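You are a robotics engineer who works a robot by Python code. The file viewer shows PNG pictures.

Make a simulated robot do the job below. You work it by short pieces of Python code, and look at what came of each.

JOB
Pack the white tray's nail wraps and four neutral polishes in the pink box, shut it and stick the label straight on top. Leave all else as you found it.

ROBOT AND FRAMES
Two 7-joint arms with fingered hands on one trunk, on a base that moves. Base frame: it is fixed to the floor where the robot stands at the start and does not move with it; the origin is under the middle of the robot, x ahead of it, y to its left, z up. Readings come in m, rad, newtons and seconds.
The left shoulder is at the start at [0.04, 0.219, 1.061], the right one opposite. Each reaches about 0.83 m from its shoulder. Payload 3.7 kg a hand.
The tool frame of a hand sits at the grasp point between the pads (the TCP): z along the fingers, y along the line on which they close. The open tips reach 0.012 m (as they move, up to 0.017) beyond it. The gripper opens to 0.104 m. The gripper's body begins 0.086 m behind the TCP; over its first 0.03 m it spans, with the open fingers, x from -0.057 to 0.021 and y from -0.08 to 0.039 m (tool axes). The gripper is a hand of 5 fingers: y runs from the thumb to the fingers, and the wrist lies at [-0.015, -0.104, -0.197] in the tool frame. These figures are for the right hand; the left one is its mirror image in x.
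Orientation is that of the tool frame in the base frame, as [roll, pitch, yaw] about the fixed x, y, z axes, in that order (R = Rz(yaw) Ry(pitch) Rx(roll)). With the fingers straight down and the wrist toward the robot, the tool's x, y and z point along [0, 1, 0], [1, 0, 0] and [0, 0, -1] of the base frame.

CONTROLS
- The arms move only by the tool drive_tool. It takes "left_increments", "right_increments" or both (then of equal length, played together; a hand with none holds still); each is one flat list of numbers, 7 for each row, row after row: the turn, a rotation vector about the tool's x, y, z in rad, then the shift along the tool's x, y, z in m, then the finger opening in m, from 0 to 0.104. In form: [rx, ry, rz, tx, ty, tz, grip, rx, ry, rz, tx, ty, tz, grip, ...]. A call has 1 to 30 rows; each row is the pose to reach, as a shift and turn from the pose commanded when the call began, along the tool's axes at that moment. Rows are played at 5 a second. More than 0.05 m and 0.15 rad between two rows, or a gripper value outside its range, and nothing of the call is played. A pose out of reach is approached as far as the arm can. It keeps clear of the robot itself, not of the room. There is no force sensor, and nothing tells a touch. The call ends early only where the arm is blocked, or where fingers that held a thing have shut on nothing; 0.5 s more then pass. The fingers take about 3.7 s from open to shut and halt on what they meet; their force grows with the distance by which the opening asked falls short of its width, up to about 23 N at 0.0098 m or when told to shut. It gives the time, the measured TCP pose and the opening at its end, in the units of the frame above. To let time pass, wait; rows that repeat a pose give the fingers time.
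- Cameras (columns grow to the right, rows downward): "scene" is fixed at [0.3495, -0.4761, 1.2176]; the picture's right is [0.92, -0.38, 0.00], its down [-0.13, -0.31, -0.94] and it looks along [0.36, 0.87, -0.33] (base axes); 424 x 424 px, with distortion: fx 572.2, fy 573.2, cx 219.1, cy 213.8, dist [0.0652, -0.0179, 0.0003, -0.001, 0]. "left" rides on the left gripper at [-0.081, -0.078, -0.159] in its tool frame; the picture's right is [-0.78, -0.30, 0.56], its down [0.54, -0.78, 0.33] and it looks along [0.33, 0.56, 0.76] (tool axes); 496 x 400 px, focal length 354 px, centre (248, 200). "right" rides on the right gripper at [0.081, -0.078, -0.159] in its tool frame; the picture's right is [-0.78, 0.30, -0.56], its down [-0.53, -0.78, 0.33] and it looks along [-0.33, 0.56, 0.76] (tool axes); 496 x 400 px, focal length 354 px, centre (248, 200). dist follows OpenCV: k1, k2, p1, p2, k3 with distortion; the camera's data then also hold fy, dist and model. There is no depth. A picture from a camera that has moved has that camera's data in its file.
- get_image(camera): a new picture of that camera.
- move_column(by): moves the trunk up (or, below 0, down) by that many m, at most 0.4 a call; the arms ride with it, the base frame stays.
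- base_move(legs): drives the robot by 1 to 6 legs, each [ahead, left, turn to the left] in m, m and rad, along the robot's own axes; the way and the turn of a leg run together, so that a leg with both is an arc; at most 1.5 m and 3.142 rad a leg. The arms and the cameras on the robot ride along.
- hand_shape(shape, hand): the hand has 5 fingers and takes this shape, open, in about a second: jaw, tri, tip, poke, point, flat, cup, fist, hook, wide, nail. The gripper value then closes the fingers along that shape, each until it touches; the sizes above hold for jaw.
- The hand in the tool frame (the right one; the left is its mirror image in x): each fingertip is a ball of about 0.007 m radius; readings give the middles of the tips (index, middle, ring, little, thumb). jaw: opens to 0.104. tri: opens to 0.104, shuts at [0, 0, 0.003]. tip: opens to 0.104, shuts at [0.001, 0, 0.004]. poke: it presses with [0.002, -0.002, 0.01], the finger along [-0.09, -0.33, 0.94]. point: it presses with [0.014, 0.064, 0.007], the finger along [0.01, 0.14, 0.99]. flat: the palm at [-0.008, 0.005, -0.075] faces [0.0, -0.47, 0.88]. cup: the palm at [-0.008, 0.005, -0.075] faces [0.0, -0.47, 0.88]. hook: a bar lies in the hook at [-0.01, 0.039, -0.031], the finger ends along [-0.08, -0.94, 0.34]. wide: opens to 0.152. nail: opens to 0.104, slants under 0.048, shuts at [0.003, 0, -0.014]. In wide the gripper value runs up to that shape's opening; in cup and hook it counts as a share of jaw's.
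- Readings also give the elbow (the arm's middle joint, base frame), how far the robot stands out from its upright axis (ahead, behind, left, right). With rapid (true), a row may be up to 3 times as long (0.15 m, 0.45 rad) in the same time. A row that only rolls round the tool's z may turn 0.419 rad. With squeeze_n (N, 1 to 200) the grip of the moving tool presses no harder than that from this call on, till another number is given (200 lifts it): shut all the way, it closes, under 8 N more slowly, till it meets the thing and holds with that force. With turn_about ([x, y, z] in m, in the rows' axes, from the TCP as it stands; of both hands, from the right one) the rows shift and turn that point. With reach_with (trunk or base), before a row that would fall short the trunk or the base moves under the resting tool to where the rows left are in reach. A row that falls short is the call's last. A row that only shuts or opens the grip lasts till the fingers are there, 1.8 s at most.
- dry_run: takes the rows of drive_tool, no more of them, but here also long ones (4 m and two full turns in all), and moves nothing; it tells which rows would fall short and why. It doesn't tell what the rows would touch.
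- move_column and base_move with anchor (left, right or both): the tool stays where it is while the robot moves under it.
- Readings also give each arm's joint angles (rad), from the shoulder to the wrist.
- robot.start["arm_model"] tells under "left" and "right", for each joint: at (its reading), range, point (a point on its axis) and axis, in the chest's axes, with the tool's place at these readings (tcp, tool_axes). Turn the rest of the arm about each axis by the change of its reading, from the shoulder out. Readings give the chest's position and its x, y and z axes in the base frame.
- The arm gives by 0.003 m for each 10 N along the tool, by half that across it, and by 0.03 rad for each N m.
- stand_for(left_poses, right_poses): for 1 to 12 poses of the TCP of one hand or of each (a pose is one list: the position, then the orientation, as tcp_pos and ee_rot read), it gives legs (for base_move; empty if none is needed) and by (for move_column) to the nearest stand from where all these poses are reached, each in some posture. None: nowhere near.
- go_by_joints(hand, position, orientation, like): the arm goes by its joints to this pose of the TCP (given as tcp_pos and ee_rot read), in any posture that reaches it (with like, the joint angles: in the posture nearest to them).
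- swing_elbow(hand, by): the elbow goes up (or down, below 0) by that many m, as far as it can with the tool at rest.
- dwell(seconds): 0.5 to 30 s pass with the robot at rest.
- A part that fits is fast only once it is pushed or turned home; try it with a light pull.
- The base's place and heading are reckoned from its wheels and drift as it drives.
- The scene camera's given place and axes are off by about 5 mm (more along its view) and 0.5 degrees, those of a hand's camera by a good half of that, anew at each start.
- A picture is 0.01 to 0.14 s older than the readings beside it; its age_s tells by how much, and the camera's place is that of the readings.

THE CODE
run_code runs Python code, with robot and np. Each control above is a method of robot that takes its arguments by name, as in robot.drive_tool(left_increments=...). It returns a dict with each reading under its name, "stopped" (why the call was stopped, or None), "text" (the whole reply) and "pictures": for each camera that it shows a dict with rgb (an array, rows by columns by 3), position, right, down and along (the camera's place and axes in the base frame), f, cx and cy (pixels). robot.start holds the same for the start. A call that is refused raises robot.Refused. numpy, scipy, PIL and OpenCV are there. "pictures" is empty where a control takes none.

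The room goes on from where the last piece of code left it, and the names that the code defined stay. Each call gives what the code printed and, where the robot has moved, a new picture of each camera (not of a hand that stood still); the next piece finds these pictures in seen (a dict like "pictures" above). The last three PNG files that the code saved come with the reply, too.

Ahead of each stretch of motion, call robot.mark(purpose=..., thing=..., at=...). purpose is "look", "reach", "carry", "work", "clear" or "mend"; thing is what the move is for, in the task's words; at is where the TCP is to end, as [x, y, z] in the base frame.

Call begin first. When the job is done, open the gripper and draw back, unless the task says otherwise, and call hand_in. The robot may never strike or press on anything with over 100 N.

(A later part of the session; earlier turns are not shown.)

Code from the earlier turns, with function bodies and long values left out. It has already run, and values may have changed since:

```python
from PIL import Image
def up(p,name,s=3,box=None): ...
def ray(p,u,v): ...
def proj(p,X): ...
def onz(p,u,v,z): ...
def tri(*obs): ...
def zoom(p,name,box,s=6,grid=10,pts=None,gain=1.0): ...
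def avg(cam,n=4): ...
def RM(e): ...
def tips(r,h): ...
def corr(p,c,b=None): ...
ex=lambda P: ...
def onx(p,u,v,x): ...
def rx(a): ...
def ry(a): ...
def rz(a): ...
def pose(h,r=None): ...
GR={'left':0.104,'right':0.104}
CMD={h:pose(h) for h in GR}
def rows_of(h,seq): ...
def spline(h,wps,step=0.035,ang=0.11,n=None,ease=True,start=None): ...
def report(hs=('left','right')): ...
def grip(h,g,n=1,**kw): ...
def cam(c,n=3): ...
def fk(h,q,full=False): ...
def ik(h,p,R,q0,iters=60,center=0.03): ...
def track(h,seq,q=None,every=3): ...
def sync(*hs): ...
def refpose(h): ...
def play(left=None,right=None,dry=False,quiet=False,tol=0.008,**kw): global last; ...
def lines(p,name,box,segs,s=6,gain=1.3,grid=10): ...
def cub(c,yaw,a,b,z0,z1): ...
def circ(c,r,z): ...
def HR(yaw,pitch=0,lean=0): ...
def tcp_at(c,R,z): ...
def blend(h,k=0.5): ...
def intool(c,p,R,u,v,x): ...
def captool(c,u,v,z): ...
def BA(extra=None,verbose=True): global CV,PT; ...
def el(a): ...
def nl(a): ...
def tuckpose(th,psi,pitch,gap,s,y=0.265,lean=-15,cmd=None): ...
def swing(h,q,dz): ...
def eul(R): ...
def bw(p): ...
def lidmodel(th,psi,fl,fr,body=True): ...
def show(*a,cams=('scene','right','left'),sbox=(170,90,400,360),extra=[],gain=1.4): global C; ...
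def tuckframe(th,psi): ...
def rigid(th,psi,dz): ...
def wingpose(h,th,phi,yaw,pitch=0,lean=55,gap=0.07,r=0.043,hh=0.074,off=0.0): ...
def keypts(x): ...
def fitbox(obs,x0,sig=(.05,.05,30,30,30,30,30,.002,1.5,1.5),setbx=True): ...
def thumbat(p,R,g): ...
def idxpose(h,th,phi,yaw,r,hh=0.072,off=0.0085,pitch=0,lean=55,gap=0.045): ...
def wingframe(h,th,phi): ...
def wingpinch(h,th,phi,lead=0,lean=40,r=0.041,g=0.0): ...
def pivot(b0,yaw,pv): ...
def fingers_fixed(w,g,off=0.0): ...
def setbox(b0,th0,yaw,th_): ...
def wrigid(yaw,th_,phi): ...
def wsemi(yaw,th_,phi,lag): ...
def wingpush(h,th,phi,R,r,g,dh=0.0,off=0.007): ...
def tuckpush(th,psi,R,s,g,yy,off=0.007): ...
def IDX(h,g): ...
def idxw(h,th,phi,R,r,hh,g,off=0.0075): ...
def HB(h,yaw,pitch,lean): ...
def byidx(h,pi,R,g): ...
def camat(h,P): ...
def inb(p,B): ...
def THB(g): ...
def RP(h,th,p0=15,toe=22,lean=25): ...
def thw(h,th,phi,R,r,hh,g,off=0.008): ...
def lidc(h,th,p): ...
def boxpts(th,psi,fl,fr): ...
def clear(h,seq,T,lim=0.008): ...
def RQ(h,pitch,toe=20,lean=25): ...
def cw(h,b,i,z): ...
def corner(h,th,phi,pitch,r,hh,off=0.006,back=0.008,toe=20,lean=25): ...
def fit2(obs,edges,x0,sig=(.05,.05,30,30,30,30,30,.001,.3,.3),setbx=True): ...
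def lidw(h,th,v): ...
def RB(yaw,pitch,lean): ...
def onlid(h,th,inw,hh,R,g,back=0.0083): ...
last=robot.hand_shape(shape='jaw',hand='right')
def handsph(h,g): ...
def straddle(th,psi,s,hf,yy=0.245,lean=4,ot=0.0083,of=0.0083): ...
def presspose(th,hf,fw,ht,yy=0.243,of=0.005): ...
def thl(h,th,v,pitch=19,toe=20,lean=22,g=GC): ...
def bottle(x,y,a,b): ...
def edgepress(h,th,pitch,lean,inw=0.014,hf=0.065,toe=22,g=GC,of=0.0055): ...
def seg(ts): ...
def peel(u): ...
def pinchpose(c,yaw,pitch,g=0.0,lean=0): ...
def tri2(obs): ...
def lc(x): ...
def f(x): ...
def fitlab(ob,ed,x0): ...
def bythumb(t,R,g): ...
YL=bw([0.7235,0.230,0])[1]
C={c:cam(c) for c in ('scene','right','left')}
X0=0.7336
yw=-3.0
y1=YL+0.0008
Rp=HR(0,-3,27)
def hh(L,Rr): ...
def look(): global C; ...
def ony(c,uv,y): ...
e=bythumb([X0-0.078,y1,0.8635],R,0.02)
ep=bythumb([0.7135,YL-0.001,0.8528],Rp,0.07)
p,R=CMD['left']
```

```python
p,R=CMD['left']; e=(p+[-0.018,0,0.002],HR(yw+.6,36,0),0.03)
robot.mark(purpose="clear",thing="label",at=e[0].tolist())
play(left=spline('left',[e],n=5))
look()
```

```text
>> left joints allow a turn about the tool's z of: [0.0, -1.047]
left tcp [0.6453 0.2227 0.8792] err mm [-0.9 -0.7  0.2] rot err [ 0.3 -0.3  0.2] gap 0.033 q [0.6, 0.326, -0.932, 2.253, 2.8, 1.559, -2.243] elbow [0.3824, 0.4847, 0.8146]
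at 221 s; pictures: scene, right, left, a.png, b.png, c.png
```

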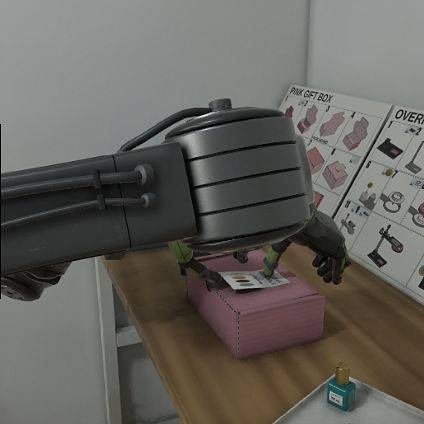

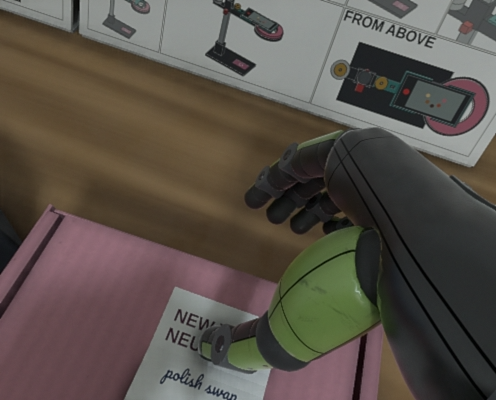

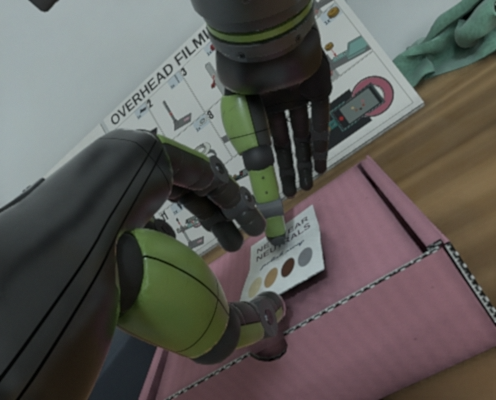

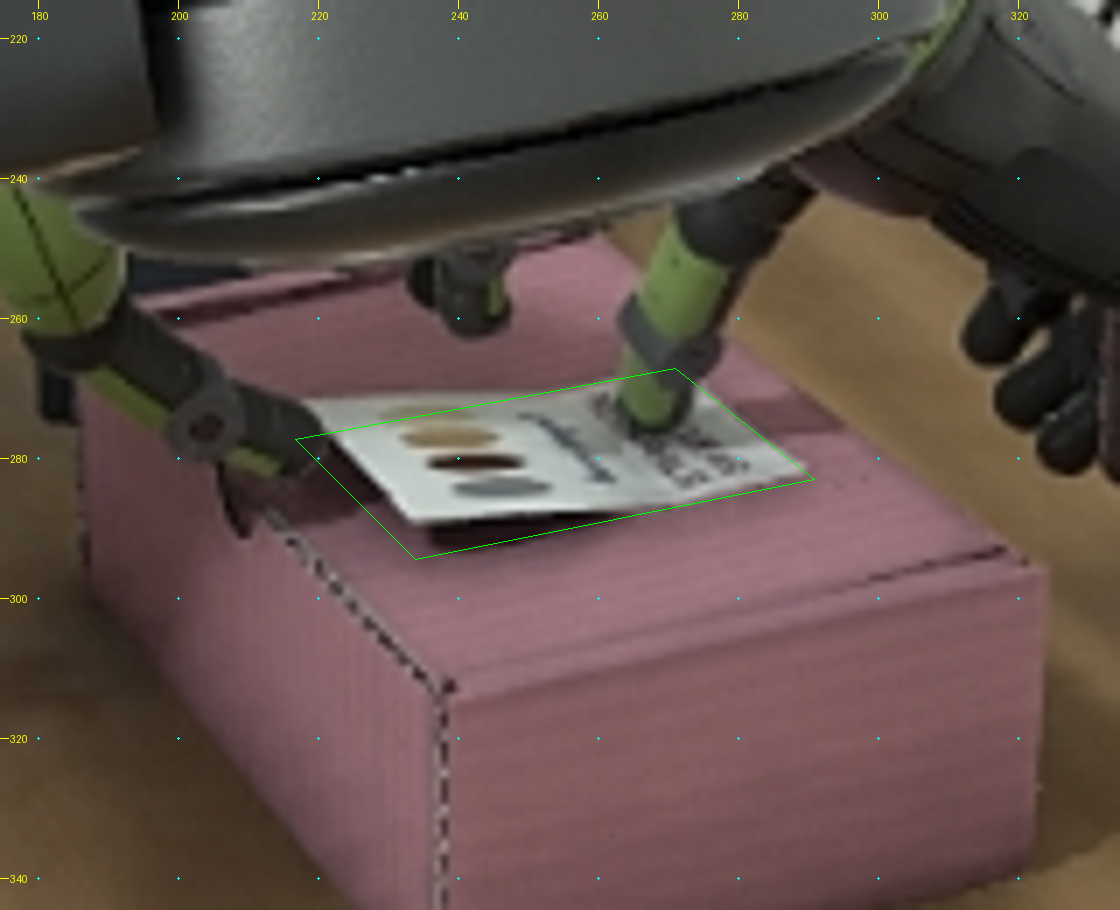

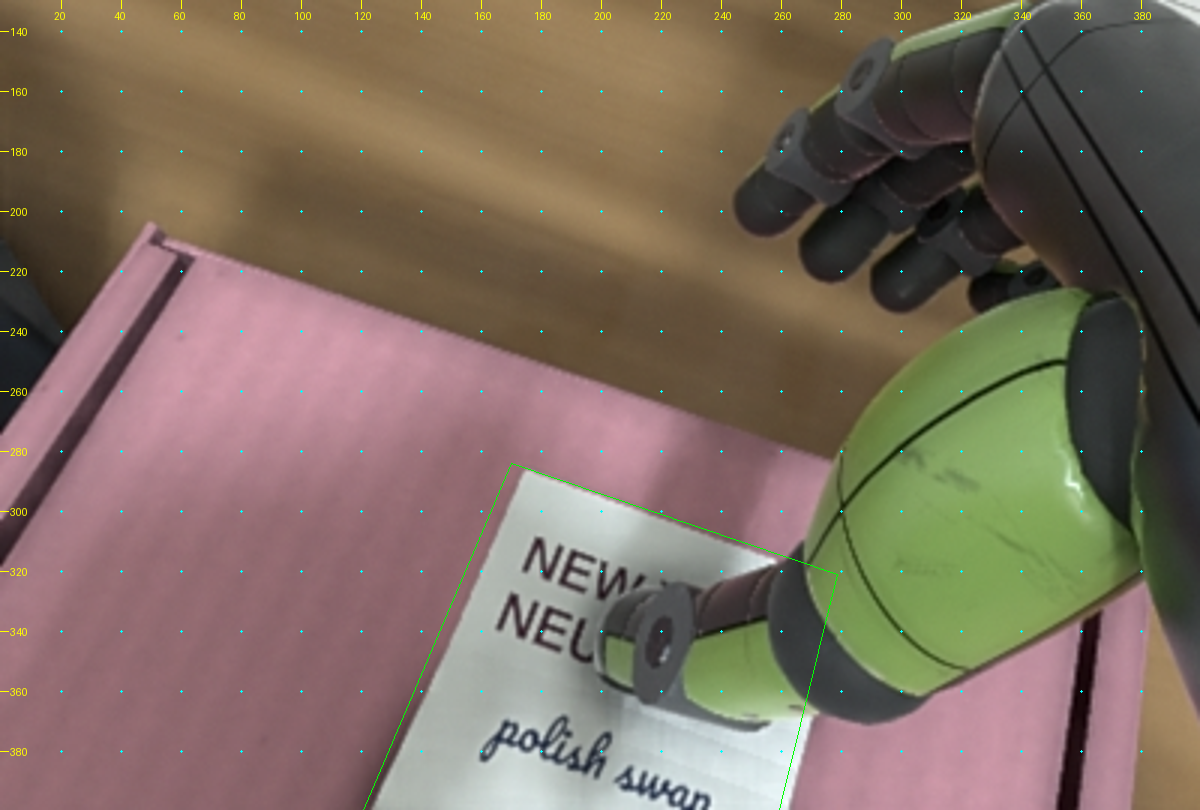

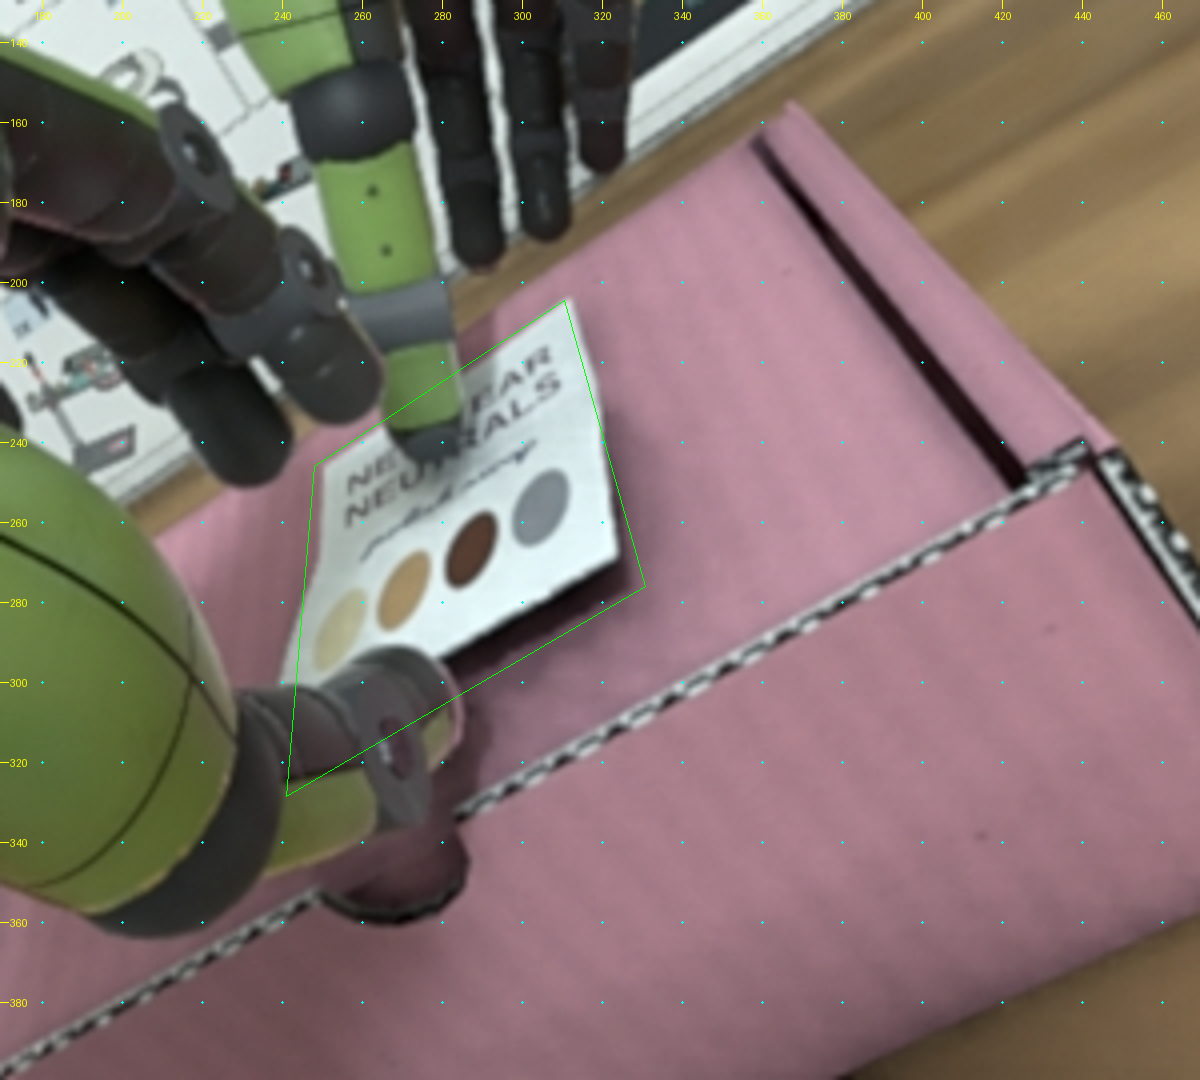

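```python
p,R=CMD['left']; e=(np.array([0.615,0.46,0.975]),HR(-14,48,0),0.07)
sl=spline('left',[(p+[-0.006,0.012,0.025],HR(-3,42,0),0.034),(np.array([0.63,0.34,0.945]),HR(-8,50,0),0.05),e],step=0.03)
Rd=HR(0,-9,5.5); gd=0.045
def bymid(x,z): return (np.array([x,YL-0.001,z])-Rd@[-0.011,gd/2+0.007,0.004],Rd,gd)
sr=[(*CMD['right'],0.07)]*3+spline('right',[bythumb([0.711,YL-0.001,0.874],Rp,0.07),bythumb([0.695,YL+0.004,0.885],HR(0,-6,15),0.058),bymid(0.724,0.870)],n=len(sl)-3)
T=boxpts(-1,90,88,88); clear('right',sr[5:],T,0.003)
print([hh(a,b)[0][2] for a,b in zip(sl,sr)])
robot.mark(purpose="clear",thing="label",at=e[0].tolist())
play(left=sl,right=sr)
sr=[]
for i,(xx,zs) in enumerate([(0.722,0.851),(0.688,0.850),(0.656,0.849)]):
    z=zs+0.007
    if i: sr+=[bymid(xx+0.030,z+0.004),bymid(xx+0.018,z+0.010),bymid(xx+0.004,z+0.008)]
    sr+=[bymid(xx,z+0.004),bymid(xx,z-0.001),bymid(xx,z-0.0045),bymid(xx,z-0.005),bymid(xx,z-0.005),bymid(xx,z-0.005)]
robot.mark(purpose="work",thing="label",at=sr[-1][0].tolist())
play(right=sr,tol=0.01)
print(tips(last,'right'))
look()
```

```text
[44, 53, 65, 80, 106, 133, 152, 169, 181, 191, 199]
left hand would fall short: row 5, 6, 7, 8, 9, 10, 11 (row 5: joint 5 at its end (1 is at the shoulder); short by 0.025 m and 0.035 rad; another posture of the arm reaches the last pose; with reach_with the robot looks for a place from which the rows are in reach)
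left fingertips at the last pose, as now bent (base frame): [[0.63, 0.448, 0.989], [0.634, 0.464, 0.989], [0.576, 0.496, 1.008], [0.573, 0.509, 1.01], [0.602, 0.463, 0.956]]
right fingertips at the last pose, as now bent (base frame): [[0.737, 0.239, 0.869], [0.737, 0.222, 0.868], [0.737, 0.206, 0.87], [0.741, 0.19, 0.881], [0.653, 0.233, 0.883]]
Traceback (most recent call last):
  File "code129", line 10, in <module>
    play(left=sl,right=sr)
    ~~~~^^^^^^^^^^^^^^^^^^
  File "code15", line 16, in play
    if 'fall short' in t: print(t); raise RuntimeError('would fall short')
                                    ^^^^^^^^^^^^^^^^^^^^^^^^^^^^^^^^^^^^^^
RuntimeError: would fall short
at 221 s; pictures: scene
```

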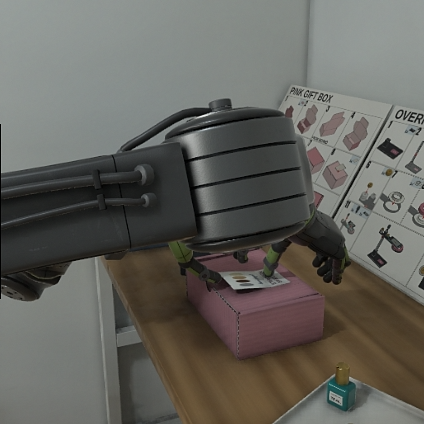

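```python
print(CMD, GR)
report(['left','right'])
```

```text
{'left': (array([0.6462, 0.2234, 0.879 ]), array([[ 0.0419,  0.8083,  0.5873],
       [ 0.9991, -0.0339, -0.0246],
       [-0.    ,  0.5878, -0.809 ]])), 'right': (array([0.7561, 0.2208, 0.8532]), array([[ 0.0238,  0.9986, -0.0466],
       [ 0.891 ,  0.    ,  0.454 ],
       [ 0.4534, -0.0523, -0.8898]]))} {'left': np.float64(0.03), 'right': np.float64(0.07)}
left tcp [0.6453 0.2227 0.8792] err mm [-0.9 -0.7  0.2] rot err [ 0.3 -0.3  0.2] gap 0.033 q [0.6, 0.326, -0.932, 2.253, 2.8, 1.559, -2.243] elbow [0.3824, 0.4847, 0.8146]
right tcp [0.7557 0.2212 0.8582] err mm [-0.4  0.4  5. ] rot err [ 0.2  0.4 -0.1] gap 0.0722 q [1.745, 0.307, -1.929, 1.424, -1.855, 0.691, -1.62] elbow [0.5055, -0.1203, 1.1074]
at 221 s; pictures: none, as the robot has not moved
```

```python
p0=CMD['left'][0]
c={
'a':[(p0+[-0.006,0.004,0.022],HR(-3,48,0),0.034),((0.635,0.30,0.93),HR(-5,60,0),0.05),((0.62,0.44,0.975),HR(-10,56,0),0.07)],
'b':[(p0+[-0.004,0.006,0.022],HR(-3,44,-6),0.034),((0.635,0.32,0.935),HR(-5,54,-14),0.05),((0.61,0.45,0.975),HR(-10,56,-16),0.07)],
'c':[(p0+[-0.004,0.008,0.022],HR(-3,44,-5),0.034),((0.63,0.33,0.94),HR(-5,56,-12),0.05),((0.60,0.45,0.98),HR(-8,60,-20),0.07)],
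}
for k,w in c.items():
    s=spline('left',w)
    print(k); play(left=s,dry=True); track('left',s,every=2)
```

```text
a
11 rows: left hand would fall short: row 8 (row 8: joint 4 at its end (1 is at the shoulder); short by 0.011 m and 0.0 rad; another posture of the arm reaches the last pose; with reach_with the robot looks for a place from which the rows are in reach)
left fingertips at the last pose, as now bent (base frame): [[0.634, 0.429, 0.992], [0.637, 0.446, 0.992], [0.575, 0.473, 1.001], [0.571, 0.486, 1.003], [0.61, 0.442, 0.955]]
0 [ 0.54  0.31 -0.89  2.26  2.75  1.5  -2.28] 0.0 elbow [0.37 0.48 0.8 ] wrist [0.44 0.25 0.97]
2 [ 0.47  0.33 -0.9   2.3   2.6   1.39 -2.26] 0.0 elbow [0.35 0.48 0.79] wrist [0.43 0.25 0.96]
4 [ 0.4   0.58 -0.85  2.4   2.5   1.18 -2.08] 0.0 elbow [0.32 0.56 0.81] wrist [0.42 0.31 0.94]
6 [ 0.38  0.99 -0.72  2.48  2.66  1.04 -1.83] 0.0075 elbow [0.28 0.65 0.89] wrist [0.41 0.4  0.96]
8 [ 0.39  1.36 -0.67  2.48  2.72  0.89 -1.51] 0.0146 elbow [0.24 0.7  0.99] wrist [0.41 0.46 0.98]
10 [ 0.36  1.58 -0.66  2.48  2.64  0.79 -1.25] 0.0016 elbow [0.22 0.71 1.06] wrist [0.4  0.49 1.  ]
b
11 rows: every row is in reach
left fingertips at the last pose, as now bent (base frame): [[0.622, 0.439, 0.993], [0.629, 0.454, 0.99], [0.575, 0.496, 0.996], [0.574, 0.51, 0.996], [0.6, 0.451, 0.955]]
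0 [ 0.54  0.32 -0.87  2.27  2.79  1.49 -2.28] 0.0 elbow [0.37 0.48 0.8 ] wrist [0.44 0.25 0.98]
2 [ 0.47  0.38 -0.83  2.33  2.77  1.33 -2.24] 0.0 elbow [0.35 0.5  0.8 ] wrist [0.43 0.28 0.97]
4 [ 0.47  0.79 -0.78  2.43  2.83  1.03 -1.93] 0.0054 elbow [0.32 0.61 0.86] wrist [0.43 0.36 0.96]
6 [ 0.44  1.29 -0.73  2.44  2.72  0.7  -1.4 ] 0.0 elbow [0.26 0.7  0.98] wrist [0.42 0.46 0.97]
8 [ 0.29  1.62 -0.64  2.39  2.31  0.56 -0.77] 0.0 elbow [0.21 0.71 1.07] wrist [0.42 0.52 0.99]
10 [ 0.32  1.79 -0.73  2.34  1.99  0.58 -0.34] 0.0 elbow [0.2  0.71 1.12] wrist [0.41 0.55 0.99]
c
11 rows: every row is in reach
left fingertips at the last pose, as now bent (base frame): [[0.61, 0.44, 0.999], [0.618, 0.455, 0.996], [0.565, 0.498, 0.996], [0.564, 0.512, 0.995], [0.591, 0.45, 0.959]]
0 [ 0.54  0.32 -0.87  2.27  2.78  1.49 -2.28] 0.0 elbow [0.37 0.48 0.8 ] wrist [0.44 0.25 0.98]
2 [ 0.47  0.39 -0.83  2.33  2.75  1.34 -2.24] 0.0 elbow [0.35 0.5  0.8 ] wrist [0.43 0.28 0.97]
4 [ 0.43  0.76 -0.76  2.44  2.81  1.06 -1.98] 0.0 elbow [0.31 0.6  0.85] wrist [0.42 0.36 0.96]
6 [ 0.3   1.27 -0.62  2.46  2.63  0.71 -1.39] 0.0 elbow [0.25 0.69 0.96] wrist [0.42 0.45 0.97]
8 [ 0.04  1.69 -0.49  2.4   2.1   0.68 -0.56] 0.0 elbow [0.22 0.71 1.09] wrist [0.41 0.52 0.98]
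10 [ 0.11  1.87 -0.64  2.34  1.82  0.78 -0.17] 0.0 elbow [0.21 0.7  1.14] wrist [0.41 0.56 0.98]
at 221 s; pictures: scene
```

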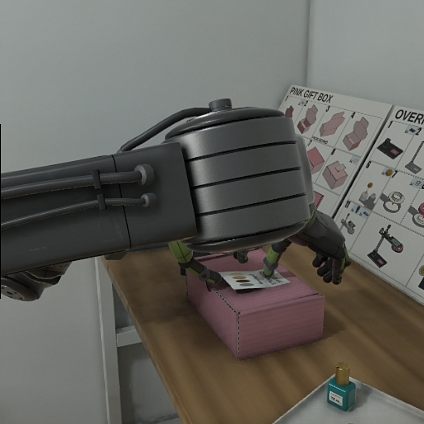

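```python
wl=[(p0+[-0.004,0.006,0.022],HR(-3,44,-6),0.034),((0.635,0.32,0.935),HR(-5,54,-13),0.05),((0.615,0.43,0.97),HR(-9,56,-16),0.07)]
sl=spline('left',wl)
sr=spline('right',[bythumb([0.711,YL-0.001,0.874],Rp,0.07),bythumb([0.695,YL+0.004,0.885],HR(0,-6,15),0.058),bymid(0.724,0.870)],step=0.02,ang=0.08)
sr=[(*CMD['right'],GR['right'])]*3+sr
n=max(len(sl),len(sr)); print(len(sl),len(sr))
for i in range(n):
    a=sl[min(i,len(sl)-1)]; b=sr[min(i,len(sr)-1)]
    print(i,hh(a,b), np.round(b[0]+b[1]@THB(b[2]),3), np.round(b[0]+b[1]@[-0.028,b[2]/2+0.007,0],3), np.round(b[0]+b[1]@[-0.043,b[2]/2+0.005,-0.017],3))
play(left=sl,right=sr,dry=True)
```

```text
10 11
0 [('idx', 'thbI', 41), ('idx', 'thbL', 41)] [0.714 0.222 0.853] [0.797 0.196 0.838] [0.796 0.175 0.847]
1 [('idx', 'thbL', 44), ('idx', 'thbI', 47)] [0.714 0.222 0.853] [0.797 0.196 0.838] [0.796 0.175 0.847]
2 [('idx', 'thbL', 51), ('mid', 'thbL', 54)] [0.714 0.222 0.853] [0.797 0.196 0.838] [0.796 0.175 0.847]
3 [('idx', 'thbL', 63), ('idx', 'thbH', 66)] [0.713 0.222 0.863] [0.797 0.196 0.848] [0.795 0.175 0.857]
4 [('idx', 'thbL', 95), ('idx', 'thbI', 97)] [0.711 0.222 0.874] [0.795 0.196 0.859] [0.793 0.175 0.868]
5 [('idx', 'thbL', 126), ('idx', 'thbH', 127)] [0.709 0.223 0.879] [0.789 0.196 0.865] [0.787 0.175 0.875]
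6 [('idx', 'thbH', 148), ('idx', 'thbL', 150)] [0.702 0.225 0.884] [0.777 0.198 0.871] [0.776 0.178 0.882]
7 [('idx', 'thbH', 162), ('idx', 'thbL', 167)] [0.692 0.228 0.885] [0.762 0.2   0.873] [0.762 0.181 0.887]
8 [('idx', 'thbH', 172), ('idx', 'palm', 175)] [0.682 0.23  0.884] [0.746 0.202 0.874] [0.746 0.184 0.888]
9 [('idx', 'thbH', 179), ('idx', 'palm', 180)] [0.672 0.232 0.883] [0.734 0.204 0.873] [0.734 0.187 0.888]
10 [('idx', 'palm', 174), ('idx', 'thbH', 175)] [0.666 0.233 0.881] [0.724 0.205 0.872] [0.725 0.188 0.888]
11 rows: every row is in reach
left fingertips at the last pose, as now bent (base frame): [[0.627, 0.419, 0.988], [0.634, 0.435, 0.985], [0.579, 0.476, 0.991], [0.578, 0.489, 0.991], [0.605, 0.431, 0.95]]
right fingertips at the last pose, as now bent (base frame): [[0.737, 0.239, 0.869], [0.737, 0.222, 0.868], [0.737, 0.206, 0.87], [0.741, 0.19, 0.881], [0.653, 0.233, 0.883]]
at 221 s; pictures: scene
```

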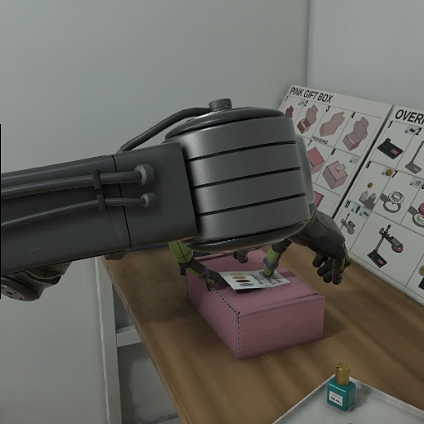

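```python
robot.mark(purpose='reach',thing='label on the pink box',at=[float(v) for v in sr[-1][0]])
play(left=sl,right=sr)
print(tips(last,'right'))
look()
```

```text
>> left joints allow a turn about the tool's z of: [4.538, -0.349]
>> right joints allow a turn about the tool's z of: [1.222, -0.873]
left tcp [0.6157 0.4298 0.9695] err mm [ 0.7 -0.2 -0.5] rot err [-0.   0.  -0.1] gap 0.0666 q [0.04, 1.747, -0.445, 2.388, 2.166, 0.632, -0.548] elbow [0.2187, 0.71, 1.1088]
right tcp [0.6964 0.2337 0.8795] err mm [ 0.7  1.  -0.1] rot err [-0.1  0.2 -0.1] gap 0.0456 q [1.908, 0.119, -1.944, 1.433, -1.658, 1.091, -1.726] elbow [0.5022, -0.06, 1.1583]
[[0.7247 0.2396 0.8716]
 [0.7244 0.2234 0.8697]
 [0.7249 0.2065 0.8723]
 [0.7296 0.1911 0.8818]
 [0.6653 0.2336 0.8816]]
at 225 s; pictures: scene, right, left, a.png, b.png, c.png
```

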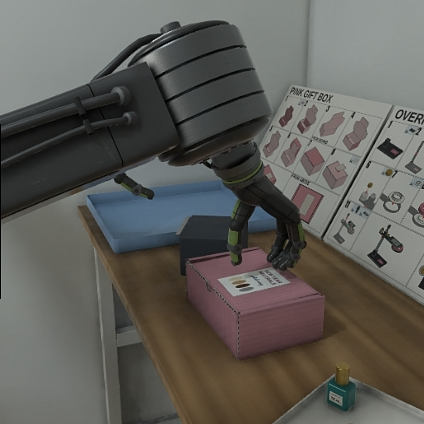

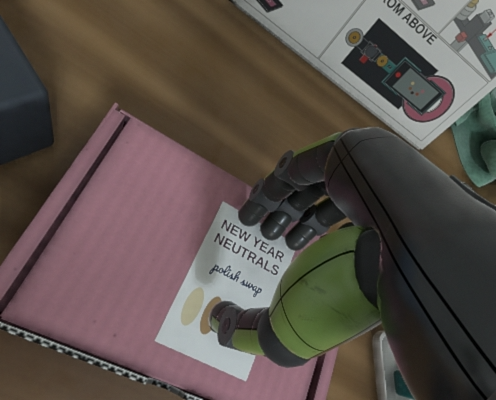

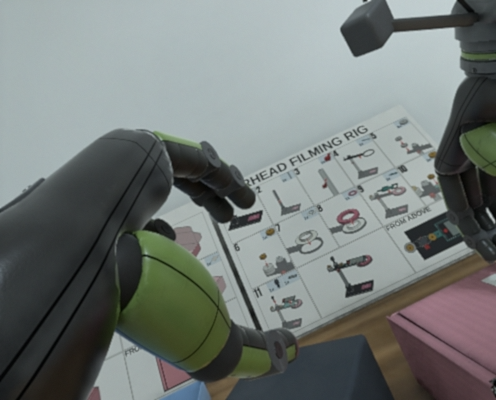

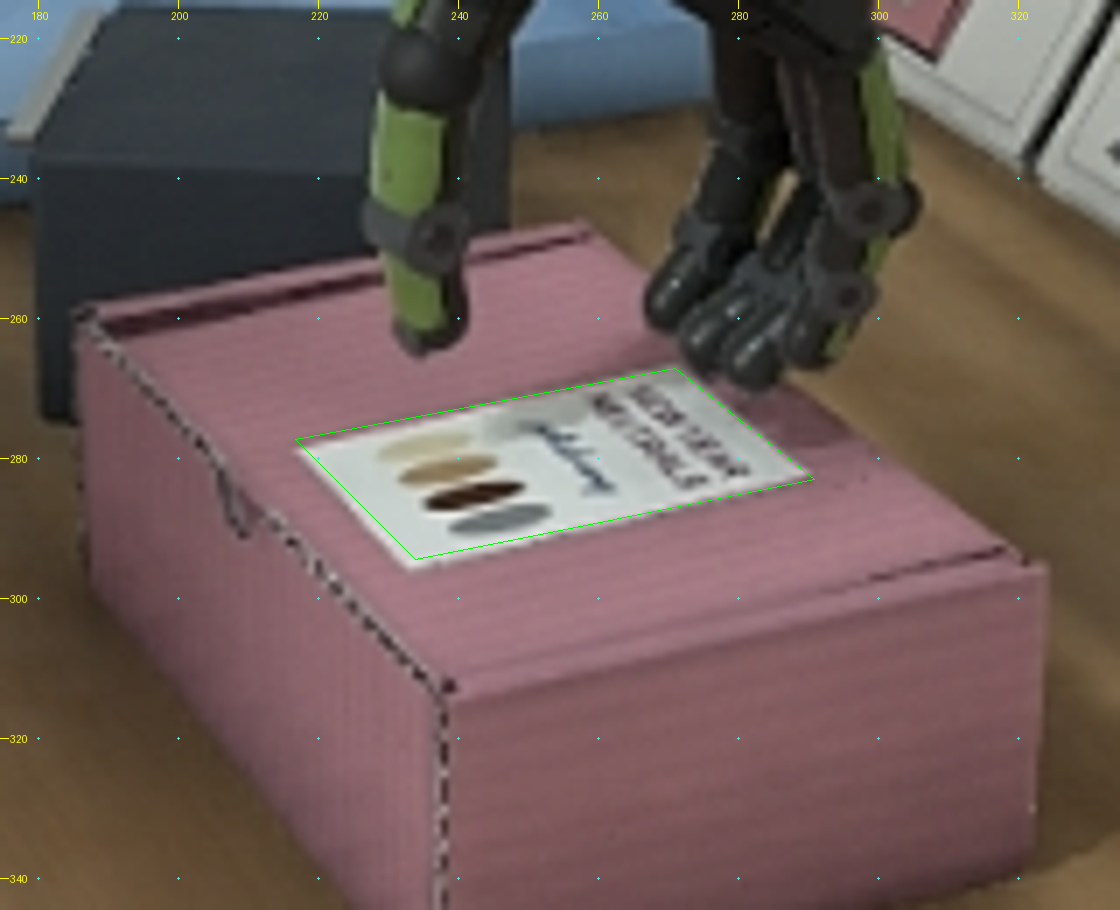

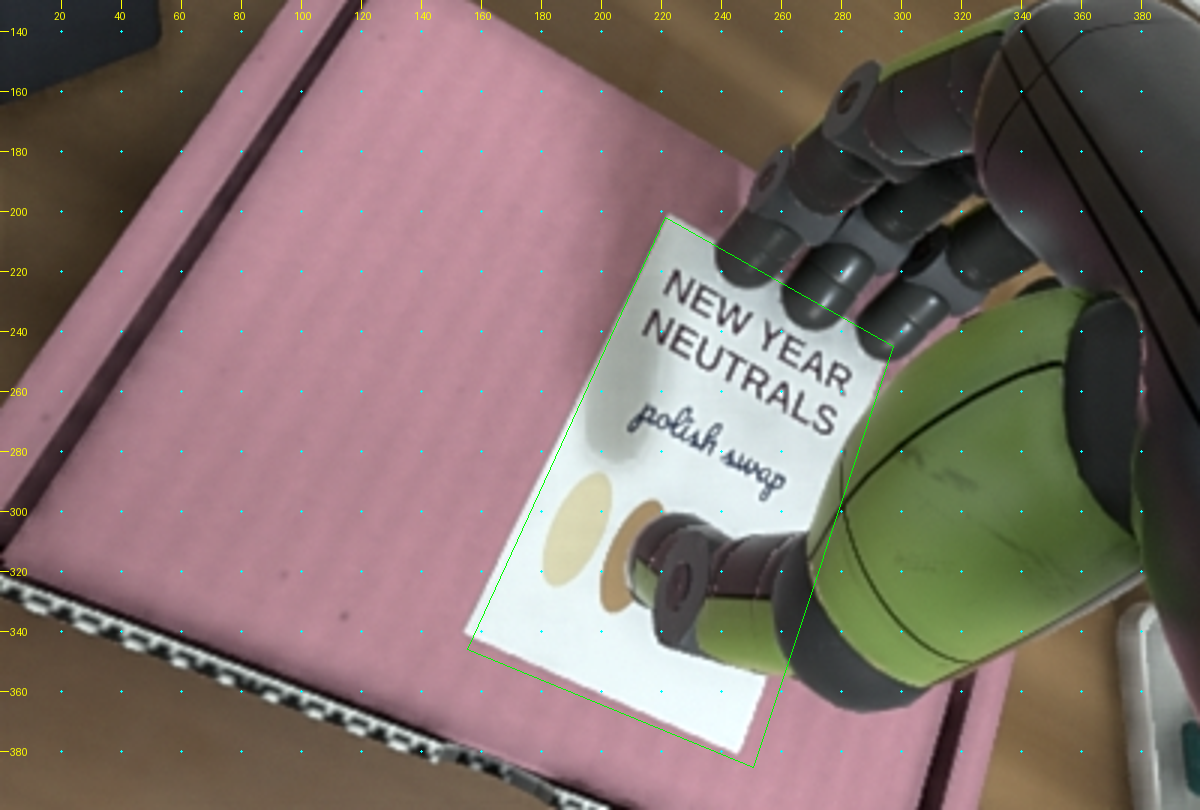

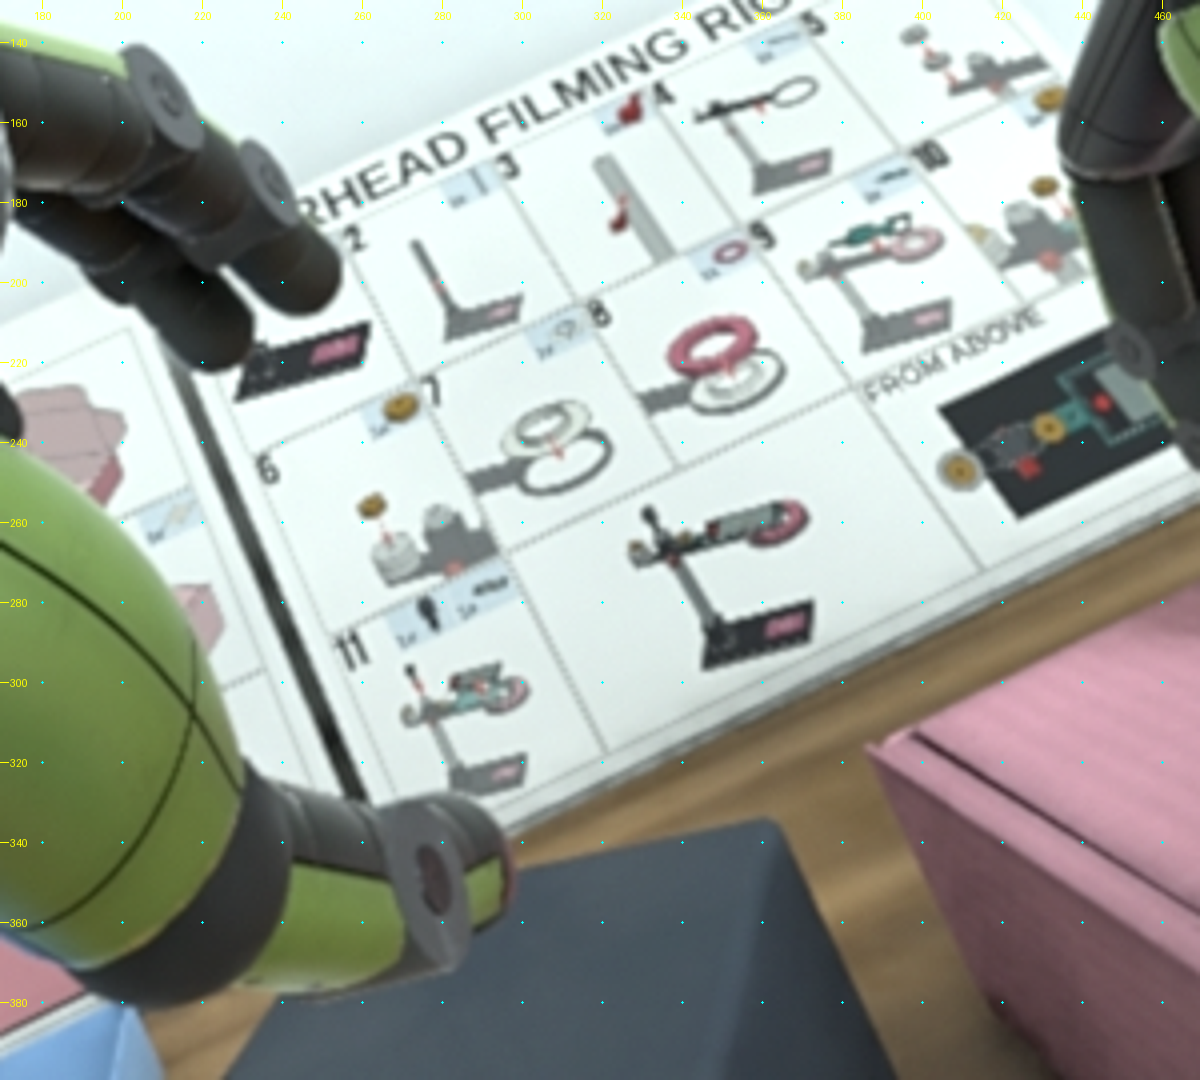

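```python
S={'nl':(217.0,278.2),'nr':(232.9,296.0),'fl':(271.2,267.0),'fr':(290.5,283.0)}
Rr_={'nl':(154.0,340.0),'nr':(245.7,380.6),'fl':(221.6,200.8)}
def tri2(a,ua,b,ub):
    o1,d1=ray(a,*ua); o2,d2=ray(b,*ub); d1=d1/np.linalg.norm(d1); d2=d2/np.linalg.norm(d2)
    t=np.linalg.lstsq(np.c_[d1,-d2],o2-o1,rcond=None)[0]; A=o1+t[0]*d1; B=o2+t[1]*d2
    return (A+B)/2,np.linalg.norm(A-B)
for k in Rr_: print(k,*[np.round(v,4) for v in tri2(C['scene'],S[k],C['right'],Rr_[k])])
```

```text
nl [0.6442 0.2546 0.8485] 0.0011
nr [0.6438 0.1945 0.8475] 0.0015
fl [0.7341 0.2544 0.851 ] 0.0002
at 225 s; pictures: none, as the robot has not moved
```

```python
seq=[]
D=[(0.721,0.8505),(0.689,0.8495),(0.657,0.8485)]
for i,(x,z) in enumerate(D):
    if i: seq+=[bymid(xp-0.001,zp+0.013),bymid((x+xp)/2,z+0.018),bymid(x+0.001,z+0.014)]
    else: seq+=[bymid(x+0.001,z+0.013)]
    seq+=[bymid(x,z+0.007),bymid(x,z+0.003),bymid(x,z+0.002),bymid(x,z+0.002),bymid(x,z+0.002)]
    xp,zp=x,z
print(len(seq))
robot.mark(purpose='work',thing='label on the pink box',at=[float(v) for v in seq[-1][0]])
play(right=seq,tol=0.01)
print(tips(last,'right'))
look()
```

```text
22
>> right joints allow a turn about the tool's z of: [1.745, -1.047]
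right tcp [0.6302 0.2328 0.8644] err mm [1.5 0.1 4.3] rot err [-0.1 -0.2 -0. ] gap 0.0458 q [1.953, 0.154, -1.972, 1.721, -1.759, 1.101, -1.454] elbow [0.4969, -0.0692, 1.1723]
[[0.6586 0.2387 0.8567]
 [0.6585 0.2228 0.8556]
 [0.6588 0.2056 0.8574]
 [0.6635 0.1903 0.867 ]
 [0.5991 0.2327 0.8663]]
at 229 s; pictures: scene, right, a.png, b.png, c.png
```

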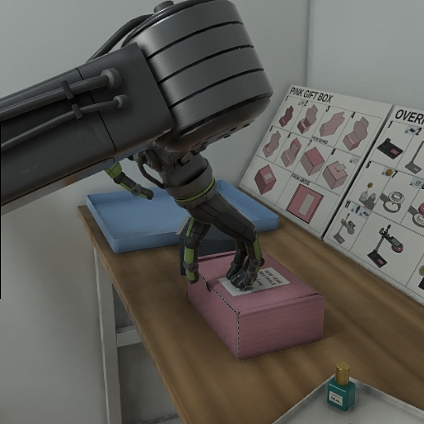

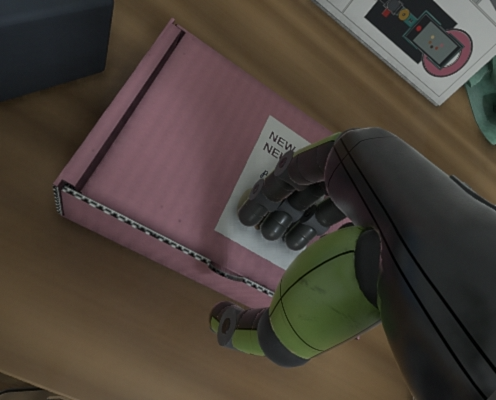

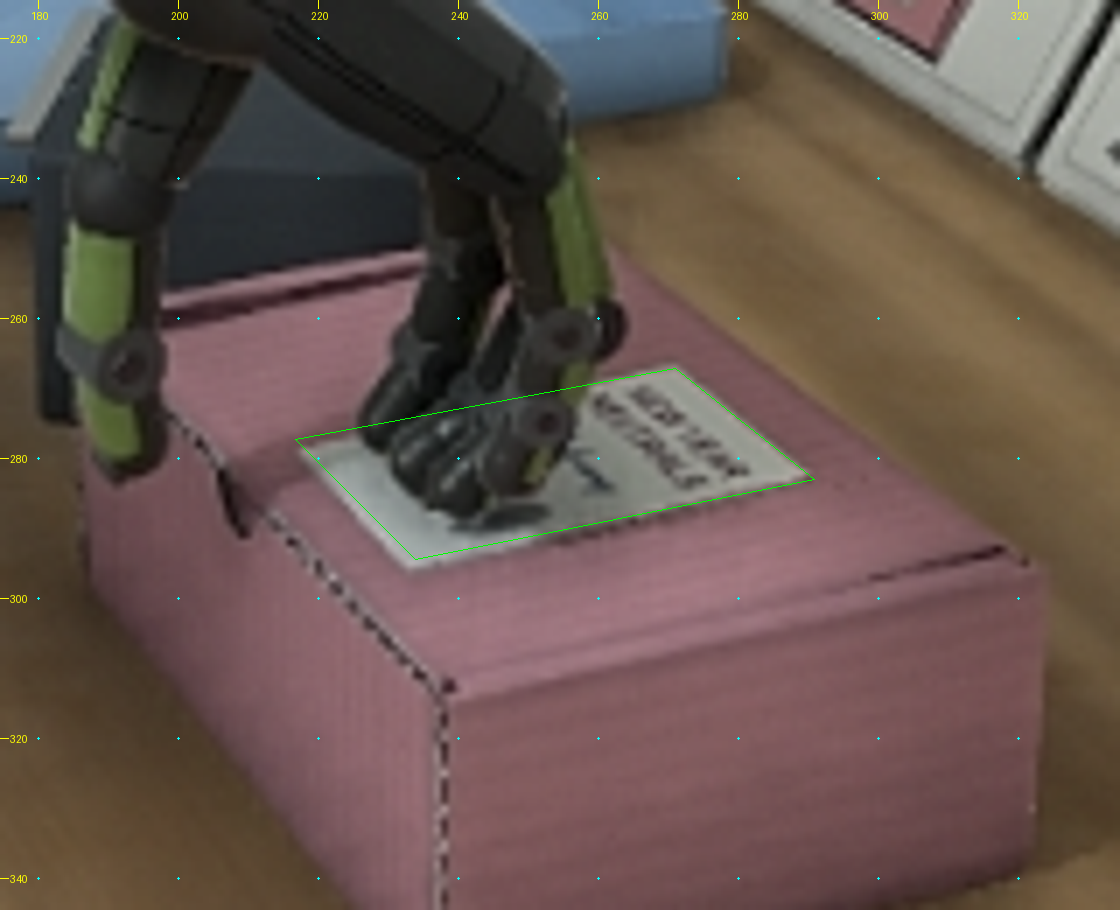

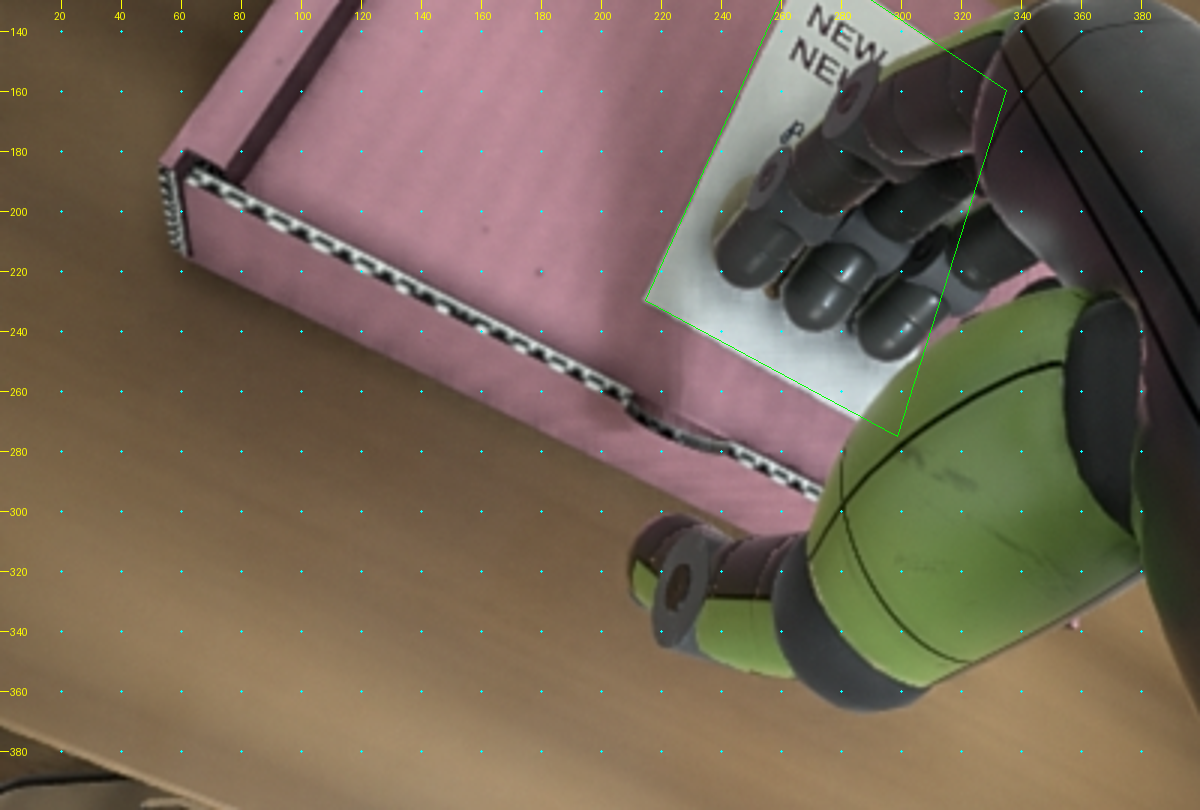

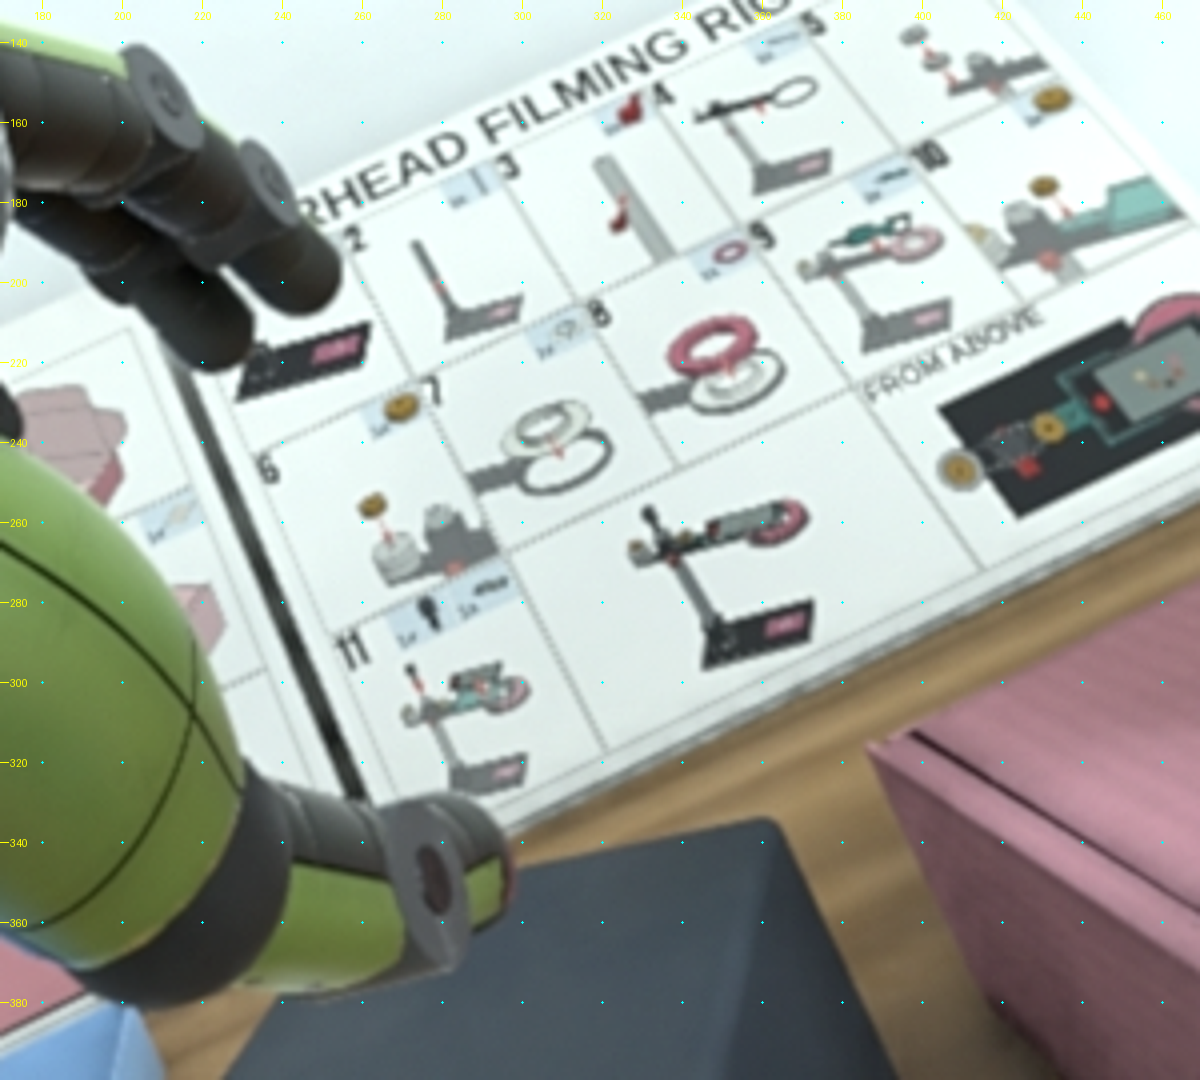

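```python
p0=CMD['right'][0]
sr=spline('right',[(p0+[0,0,0.025],Rd,0.045),((0.62,0.18,0.935),HR(0,0,5),0.07),((0.61,0.08,0.965),HR(3,14,4),0.1)],step=0.03)
sl=spline('left',[(CMD['left'][0],CMD['left'][1],0.1)],n=len(sr))
track('right',sr)
robot.mark(purpose='clear',thing='pink box with its label',at=[0.61,0.08,0.965])
play(right=sr,left=sl)
C={c:cam(c) for c in ('scene','right','left')}
zoom(C['scene'],'a.png',(175,215,335,365),6,grid=20,gain=1.3)
zoom(C['right'],'b.png',(0,130,300,400),4,grid=20,gain=1.3)
s0=robot.start['pictures']['scene']['rgb']; s1=C['scene']['rgb']
Image.fromarray(np.hstack([s0,s1]).astype(np.uint8)).resize((1696,848),Image.BICUBIC).save('c.png')
```

```text
0 [ 1.94  0.17 -1.93  1.72 -1.76  1.14 -1.48] 0.0 elbow [ 0.5  -0.08  1.17] wrist [0.56 0.2  1.08]
3 [ 1.99  0.27 -1.84  1.85 -1.82  1.25 -1.46] 0.0 elbow [ 0.49 -0.11  1.18] wrist [0.53 0.17 1.12]
6 [ 2.06  0.54 -1.83  2.15 -2.02  1.29 -1.43] 0.0 elbow [ 0.45 -0.19  1.19] wrist [0.49 0.1  1.13]
9 [ 2.05  0.75 -1.82  2.31 -2.16  1.31 -1.49] 0.0 elbow [ 0.42 -0.24  1.17] wrist [0.46 0.04 1.13]
>> left joints allow a turn about the tool's z of: [4.538, -0.349]
>> right joints allow a turn about the tool's z of: [5.236, -0.873]
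left tcp [0.6125 0.4293 0.9711] err mm [-2.5 -0.7  1.1] rot err [-0.  -0.1 -0.2] gap 0.0977 q [0.04, 1.744, -0.45, 2.386, 2.157, 0.632, -0.543] elbow [0.2187, 0.71, 1.1088]
right tcp [0.6104 0.0795 0.9659] err mm [ 0.4 -0.5  0.9] rot err [-0.1  0.  -0.2] gap 0.095 q [2.276, 0.691, -2.058, 2.311, -2.124, 1.152, -1.379] elbow [0.4, -0.2271, 1.219]
at 232 s; pictures: scene, right, left, a.png, b.png, c.png
```

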